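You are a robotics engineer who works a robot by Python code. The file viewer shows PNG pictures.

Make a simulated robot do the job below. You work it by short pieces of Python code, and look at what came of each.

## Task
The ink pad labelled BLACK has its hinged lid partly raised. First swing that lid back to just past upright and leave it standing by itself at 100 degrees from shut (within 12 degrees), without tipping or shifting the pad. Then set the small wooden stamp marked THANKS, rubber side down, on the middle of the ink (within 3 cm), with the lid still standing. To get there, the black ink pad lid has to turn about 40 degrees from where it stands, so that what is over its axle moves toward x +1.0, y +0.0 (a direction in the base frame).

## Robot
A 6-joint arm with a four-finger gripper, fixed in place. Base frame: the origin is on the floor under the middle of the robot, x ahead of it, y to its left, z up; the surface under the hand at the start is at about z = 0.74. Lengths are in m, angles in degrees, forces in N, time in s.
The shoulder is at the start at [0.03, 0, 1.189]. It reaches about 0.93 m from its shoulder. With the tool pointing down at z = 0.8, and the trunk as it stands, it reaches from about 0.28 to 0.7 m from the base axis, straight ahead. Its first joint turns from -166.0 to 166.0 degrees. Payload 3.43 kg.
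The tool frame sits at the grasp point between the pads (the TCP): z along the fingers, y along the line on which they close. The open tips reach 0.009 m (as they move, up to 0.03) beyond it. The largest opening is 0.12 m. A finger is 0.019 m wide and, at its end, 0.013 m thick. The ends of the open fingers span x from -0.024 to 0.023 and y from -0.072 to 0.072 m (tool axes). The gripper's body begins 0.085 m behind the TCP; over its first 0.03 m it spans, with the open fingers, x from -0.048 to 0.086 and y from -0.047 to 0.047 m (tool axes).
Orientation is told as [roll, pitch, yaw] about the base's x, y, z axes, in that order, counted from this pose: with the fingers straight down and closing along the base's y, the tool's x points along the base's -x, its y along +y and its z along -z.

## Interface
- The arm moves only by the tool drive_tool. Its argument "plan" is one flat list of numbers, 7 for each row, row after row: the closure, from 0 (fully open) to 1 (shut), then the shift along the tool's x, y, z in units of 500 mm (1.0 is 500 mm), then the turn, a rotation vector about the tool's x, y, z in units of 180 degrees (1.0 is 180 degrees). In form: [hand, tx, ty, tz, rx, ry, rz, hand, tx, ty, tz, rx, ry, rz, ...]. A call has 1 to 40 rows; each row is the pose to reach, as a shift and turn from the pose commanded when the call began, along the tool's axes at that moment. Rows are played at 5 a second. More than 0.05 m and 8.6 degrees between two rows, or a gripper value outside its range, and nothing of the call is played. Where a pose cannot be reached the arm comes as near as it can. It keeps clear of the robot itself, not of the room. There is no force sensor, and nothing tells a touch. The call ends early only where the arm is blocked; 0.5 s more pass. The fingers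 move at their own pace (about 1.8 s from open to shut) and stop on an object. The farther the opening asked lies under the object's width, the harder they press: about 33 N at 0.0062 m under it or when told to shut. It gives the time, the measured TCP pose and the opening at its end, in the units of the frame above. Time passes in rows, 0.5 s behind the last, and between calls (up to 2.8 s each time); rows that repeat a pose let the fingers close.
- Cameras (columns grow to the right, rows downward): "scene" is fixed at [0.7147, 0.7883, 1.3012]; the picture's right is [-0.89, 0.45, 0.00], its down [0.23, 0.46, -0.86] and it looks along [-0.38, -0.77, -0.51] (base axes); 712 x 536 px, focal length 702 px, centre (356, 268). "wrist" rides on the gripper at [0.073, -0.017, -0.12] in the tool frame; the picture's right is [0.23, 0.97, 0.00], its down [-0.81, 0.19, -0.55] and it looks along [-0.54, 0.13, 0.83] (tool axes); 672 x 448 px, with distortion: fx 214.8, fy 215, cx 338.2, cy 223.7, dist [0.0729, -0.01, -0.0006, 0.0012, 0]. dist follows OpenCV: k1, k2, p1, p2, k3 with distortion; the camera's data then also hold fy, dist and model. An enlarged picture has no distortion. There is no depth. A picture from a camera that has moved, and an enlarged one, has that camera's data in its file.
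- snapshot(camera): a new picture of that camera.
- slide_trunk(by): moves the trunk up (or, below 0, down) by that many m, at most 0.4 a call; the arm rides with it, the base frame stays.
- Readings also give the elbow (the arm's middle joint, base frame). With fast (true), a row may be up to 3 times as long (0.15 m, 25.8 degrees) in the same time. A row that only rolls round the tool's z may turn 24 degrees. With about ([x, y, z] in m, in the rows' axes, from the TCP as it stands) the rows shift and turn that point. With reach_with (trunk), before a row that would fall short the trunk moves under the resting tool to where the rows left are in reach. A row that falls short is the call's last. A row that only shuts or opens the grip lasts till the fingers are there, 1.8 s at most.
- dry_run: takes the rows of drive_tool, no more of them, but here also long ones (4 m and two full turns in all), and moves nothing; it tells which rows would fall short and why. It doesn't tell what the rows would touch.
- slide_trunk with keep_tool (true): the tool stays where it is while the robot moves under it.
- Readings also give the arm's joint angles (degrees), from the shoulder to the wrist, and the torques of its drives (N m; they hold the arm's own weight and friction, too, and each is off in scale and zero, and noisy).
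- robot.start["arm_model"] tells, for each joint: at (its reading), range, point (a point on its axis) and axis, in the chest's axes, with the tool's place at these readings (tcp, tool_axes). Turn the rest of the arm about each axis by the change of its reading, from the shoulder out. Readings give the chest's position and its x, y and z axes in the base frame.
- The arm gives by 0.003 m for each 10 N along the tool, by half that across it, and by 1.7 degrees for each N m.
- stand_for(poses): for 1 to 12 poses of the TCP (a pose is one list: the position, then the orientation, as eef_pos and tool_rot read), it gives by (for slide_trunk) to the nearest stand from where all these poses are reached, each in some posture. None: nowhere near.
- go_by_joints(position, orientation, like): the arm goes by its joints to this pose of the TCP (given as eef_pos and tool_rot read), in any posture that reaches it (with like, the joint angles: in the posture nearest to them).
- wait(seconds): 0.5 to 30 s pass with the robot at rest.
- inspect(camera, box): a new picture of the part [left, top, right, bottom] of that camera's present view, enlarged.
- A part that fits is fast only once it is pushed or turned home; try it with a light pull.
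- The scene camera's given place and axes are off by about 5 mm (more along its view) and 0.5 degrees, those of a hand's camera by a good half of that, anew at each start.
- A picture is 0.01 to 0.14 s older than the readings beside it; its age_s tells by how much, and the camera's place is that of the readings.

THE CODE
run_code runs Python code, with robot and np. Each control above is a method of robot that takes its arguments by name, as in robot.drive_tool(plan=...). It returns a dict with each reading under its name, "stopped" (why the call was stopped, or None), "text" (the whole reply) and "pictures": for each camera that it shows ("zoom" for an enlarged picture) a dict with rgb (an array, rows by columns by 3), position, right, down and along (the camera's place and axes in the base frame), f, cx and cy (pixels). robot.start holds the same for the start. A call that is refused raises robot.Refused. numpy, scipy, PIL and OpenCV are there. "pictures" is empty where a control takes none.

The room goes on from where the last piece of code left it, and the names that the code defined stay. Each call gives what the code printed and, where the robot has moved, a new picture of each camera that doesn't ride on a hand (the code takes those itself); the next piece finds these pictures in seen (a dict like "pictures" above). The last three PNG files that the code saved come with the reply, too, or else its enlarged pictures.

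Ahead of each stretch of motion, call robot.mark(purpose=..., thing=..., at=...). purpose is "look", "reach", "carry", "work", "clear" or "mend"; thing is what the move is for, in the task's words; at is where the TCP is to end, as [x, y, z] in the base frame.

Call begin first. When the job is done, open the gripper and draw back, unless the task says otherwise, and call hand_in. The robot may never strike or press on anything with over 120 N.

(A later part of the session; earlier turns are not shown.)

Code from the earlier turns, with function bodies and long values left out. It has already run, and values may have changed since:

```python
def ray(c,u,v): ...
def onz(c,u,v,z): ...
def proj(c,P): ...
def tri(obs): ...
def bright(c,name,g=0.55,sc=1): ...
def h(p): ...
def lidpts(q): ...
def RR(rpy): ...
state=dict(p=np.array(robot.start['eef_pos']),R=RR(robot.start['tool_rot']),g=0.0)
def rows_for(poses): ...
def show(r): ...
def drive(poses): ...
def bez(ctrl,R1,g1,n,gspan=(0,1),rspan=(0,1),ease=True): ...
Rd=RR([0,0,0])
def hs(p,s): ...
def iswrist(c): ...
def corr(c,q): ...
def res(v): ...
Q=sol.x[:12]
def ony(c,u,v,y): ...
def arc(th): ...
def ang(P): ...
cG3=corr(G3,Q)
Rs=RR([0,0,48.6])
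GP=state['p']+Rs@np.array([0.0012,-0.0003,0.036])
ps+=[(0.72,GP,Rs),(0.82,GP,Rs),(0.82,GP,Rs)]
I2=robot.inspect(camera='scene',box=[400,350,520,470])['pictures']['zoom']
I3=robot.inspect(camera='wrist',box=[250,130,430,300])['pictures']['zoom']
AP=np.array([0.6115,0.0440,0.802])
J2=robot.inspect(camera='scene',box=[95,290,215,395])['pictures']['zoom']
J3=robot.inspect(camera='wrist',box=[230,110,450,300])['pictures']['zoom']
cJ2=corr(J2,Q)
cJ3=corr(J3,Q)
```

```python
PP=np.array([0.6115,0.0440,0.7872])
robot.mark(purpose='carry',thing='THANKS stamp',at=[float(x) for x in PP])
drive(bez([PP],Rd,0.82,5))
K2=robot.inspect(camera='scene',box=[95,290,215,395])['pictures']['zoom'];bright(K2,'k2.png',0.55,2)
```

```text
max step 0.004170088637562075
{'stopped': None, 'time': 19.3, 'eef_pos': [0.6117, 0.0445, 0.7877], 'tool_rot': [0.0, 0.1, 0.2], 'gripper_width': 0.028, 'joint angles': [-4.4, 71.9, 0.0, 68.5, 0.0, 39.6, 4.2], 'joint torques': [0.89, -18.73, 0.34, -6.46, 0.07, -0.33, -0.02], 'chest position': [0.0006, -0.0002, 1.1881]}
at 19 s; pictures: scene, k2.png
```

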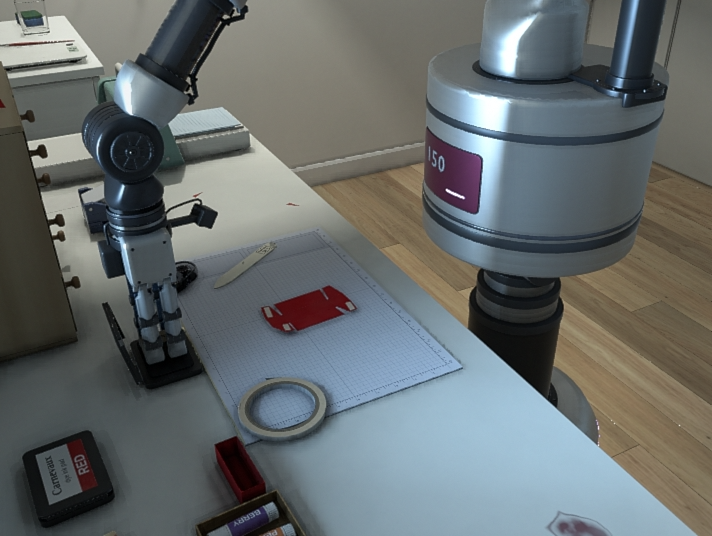

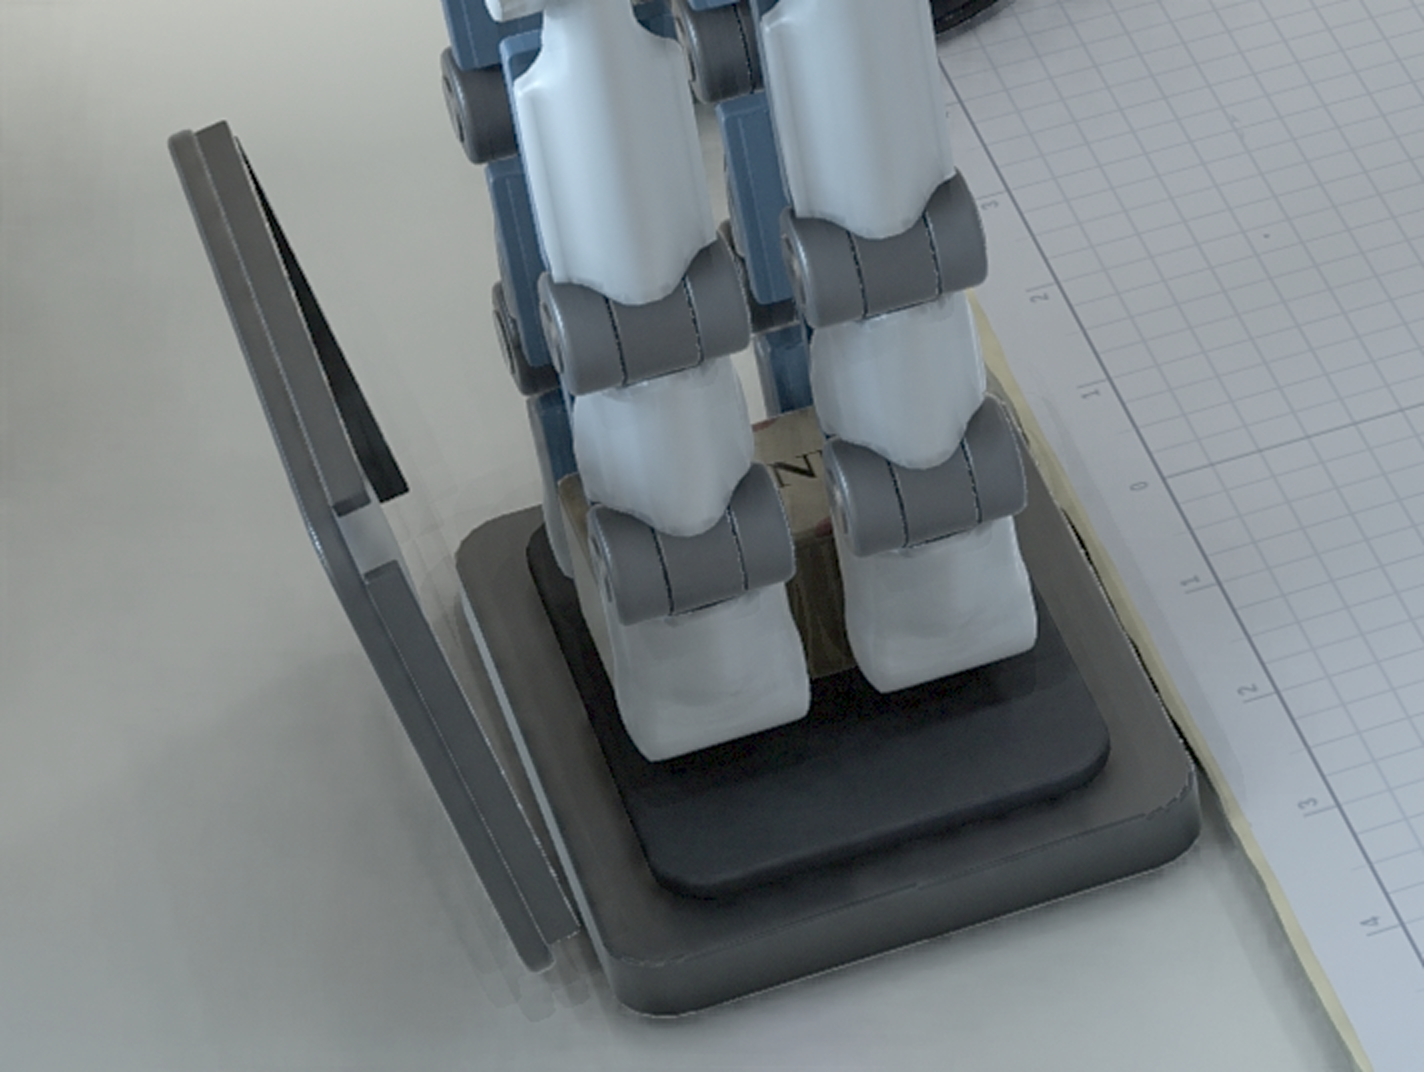

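```python
EP=np.array([0.53,0.06,0.93])
robot.mark(purpose='clear',thing='THANKS stamp',at=[float(x) for x in EP])
rel=[(0.7,PP,Rd),(0.6,PP,Rd),(0.6,PP,Rd)]
state['g']=0.6
up=bez([(0.6115,0.044,0.87),(0.59,0.048,0.91),EP],Rd,0.0,9,gspan=(0.35,1.0))
drive(rel+up)
L2=robot.inspect(camera='scene',box=[95,290,215,395])['pictures']['zoom'];bright(L2,'l2.png',0.6,2)
L3=robot.inspect(camera='wrist',box=[260,140,400,270])['pictures']['zoom'];bright(L3,'l3.png',0.6,1.5)
```

```text
max step 0.02837245499663806
{'stopped': None, 'time': 22.7, 'eef_pos': [0.529, 0.0615, 0.9298], 'tool_rot': [0.1, -0.3, 0.2], 'gripper_width': 0.1201, 'joint angles': [-7.0, 44.5, 0.0, 98.3, 0.1, 37.0, 6.7], 'joint torques': [0.78, -16.82, 0.46, -7.08, 0.03, 0.05, -0.01], 'chest position': [0.0008, -0.0002, 1.188]}
at 23 s; pictures: scene, l2.png, l3.png
```

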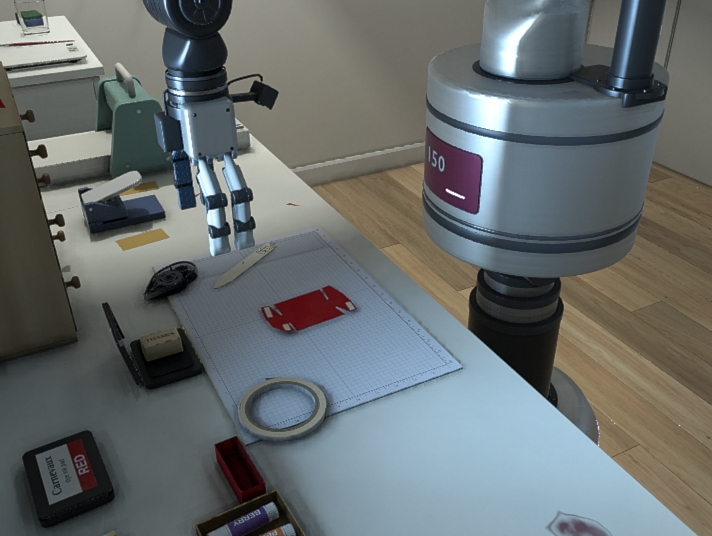

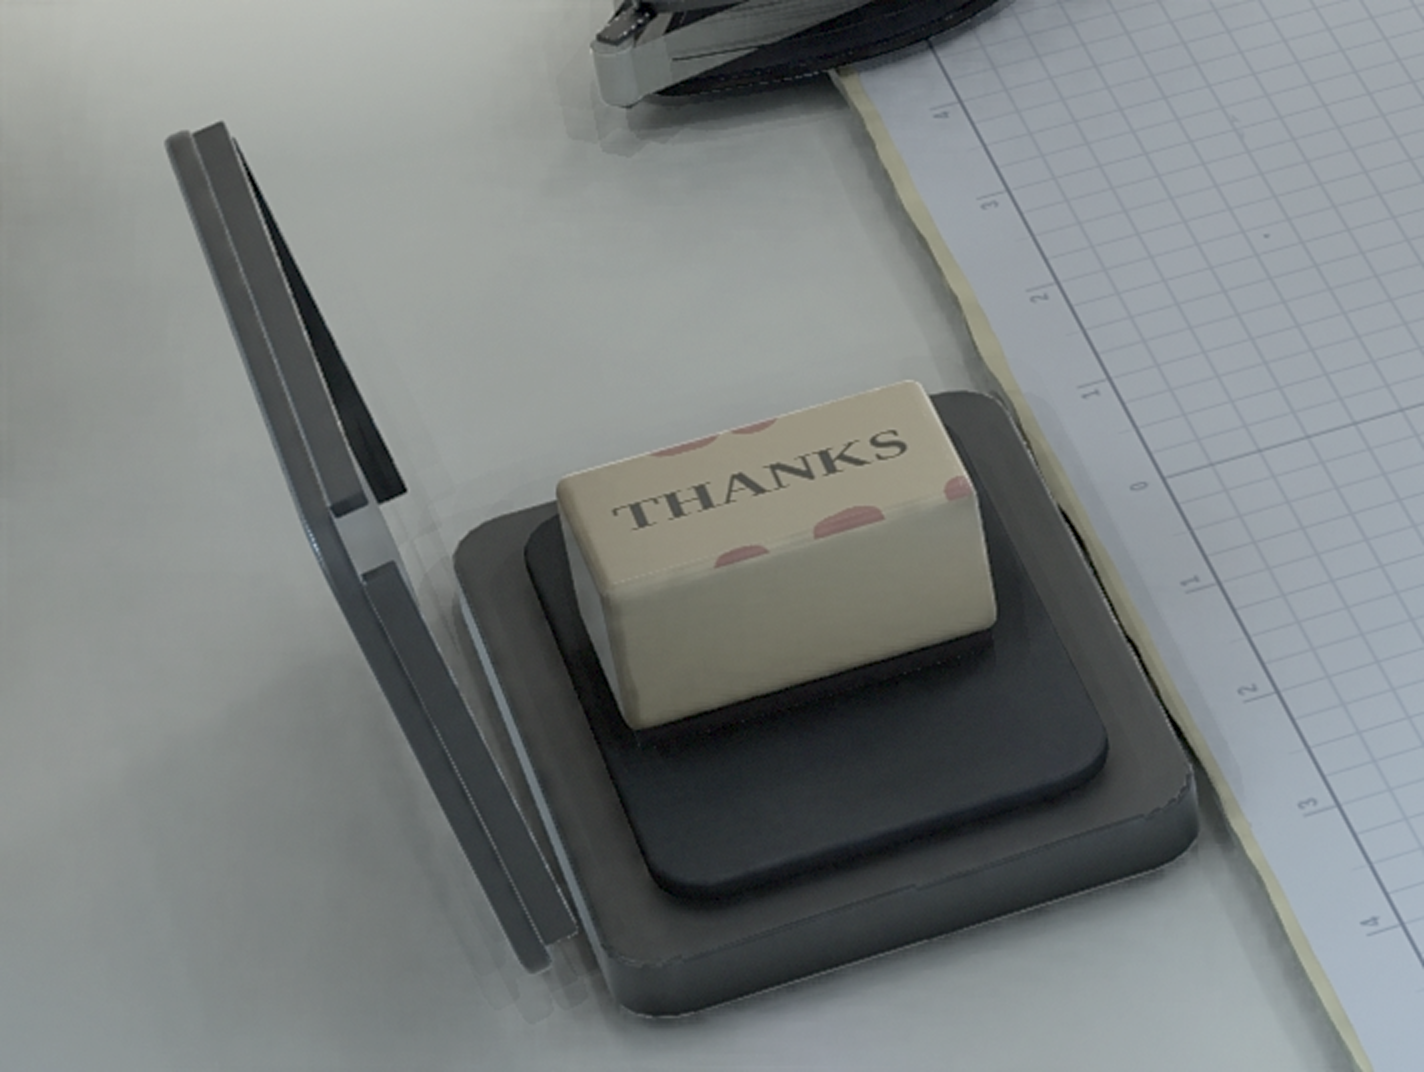

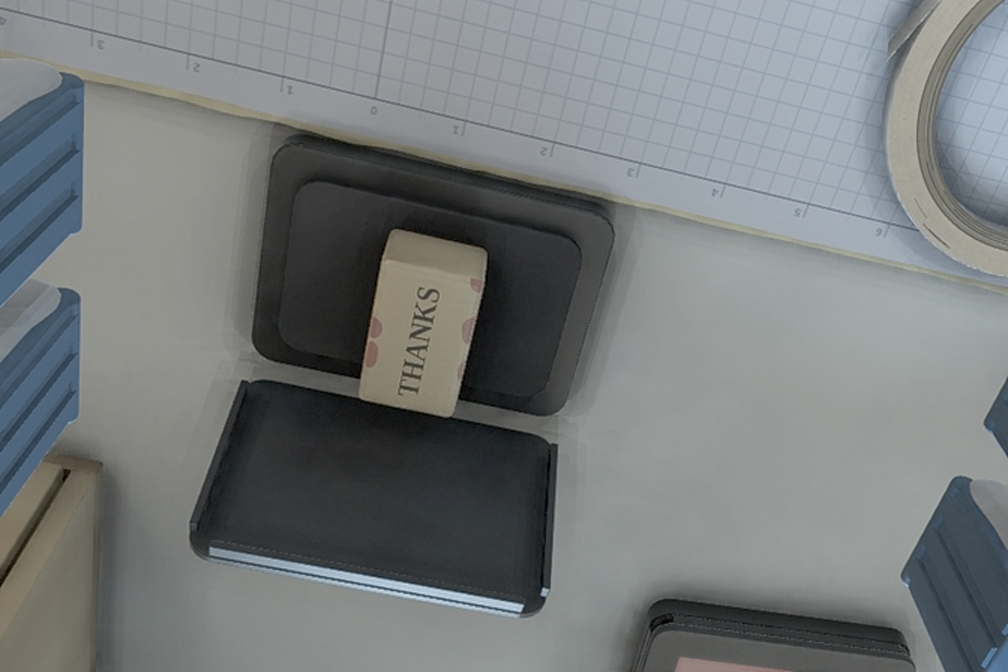

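```python
cL2=corr(L2,Q)
c=np.mean([onz(cL2,*h(p),0.7745) for p in [(557,480),(918,379),(975,497),(610,592)]],0);print('stamp',c,'off',np.hypot(c[0]-0.6127,c[1]-0.0443))
print('lid',ang(ony(cL2,*h((223,121)),0.001)))
a=ony(cL2,*h((394,562)),0.0925);b=ony(cL2,*h((577,931)),0.0925);print(np.degrees(np.arctan2(a[2]-b[2],-(a[0]-b[0]))))
print('pad shift',onz(cL2,*h((1197,820)),0.74)-onz(cG3,*h((1199,820)),0.74))
```

```text
stamp [0.6143 0.0438 0.7745] off 0.0016645344280319335
lid (np.float64(101.37954815379078), np.float64(0.07243278680556219))
100.43594564329865
pad shift [ 0.0002 -0.0001  0.    ]
at 23 s; pictures: none, as the robot has not moved
```

Request:
hand_in()

```text
Handed in.
```

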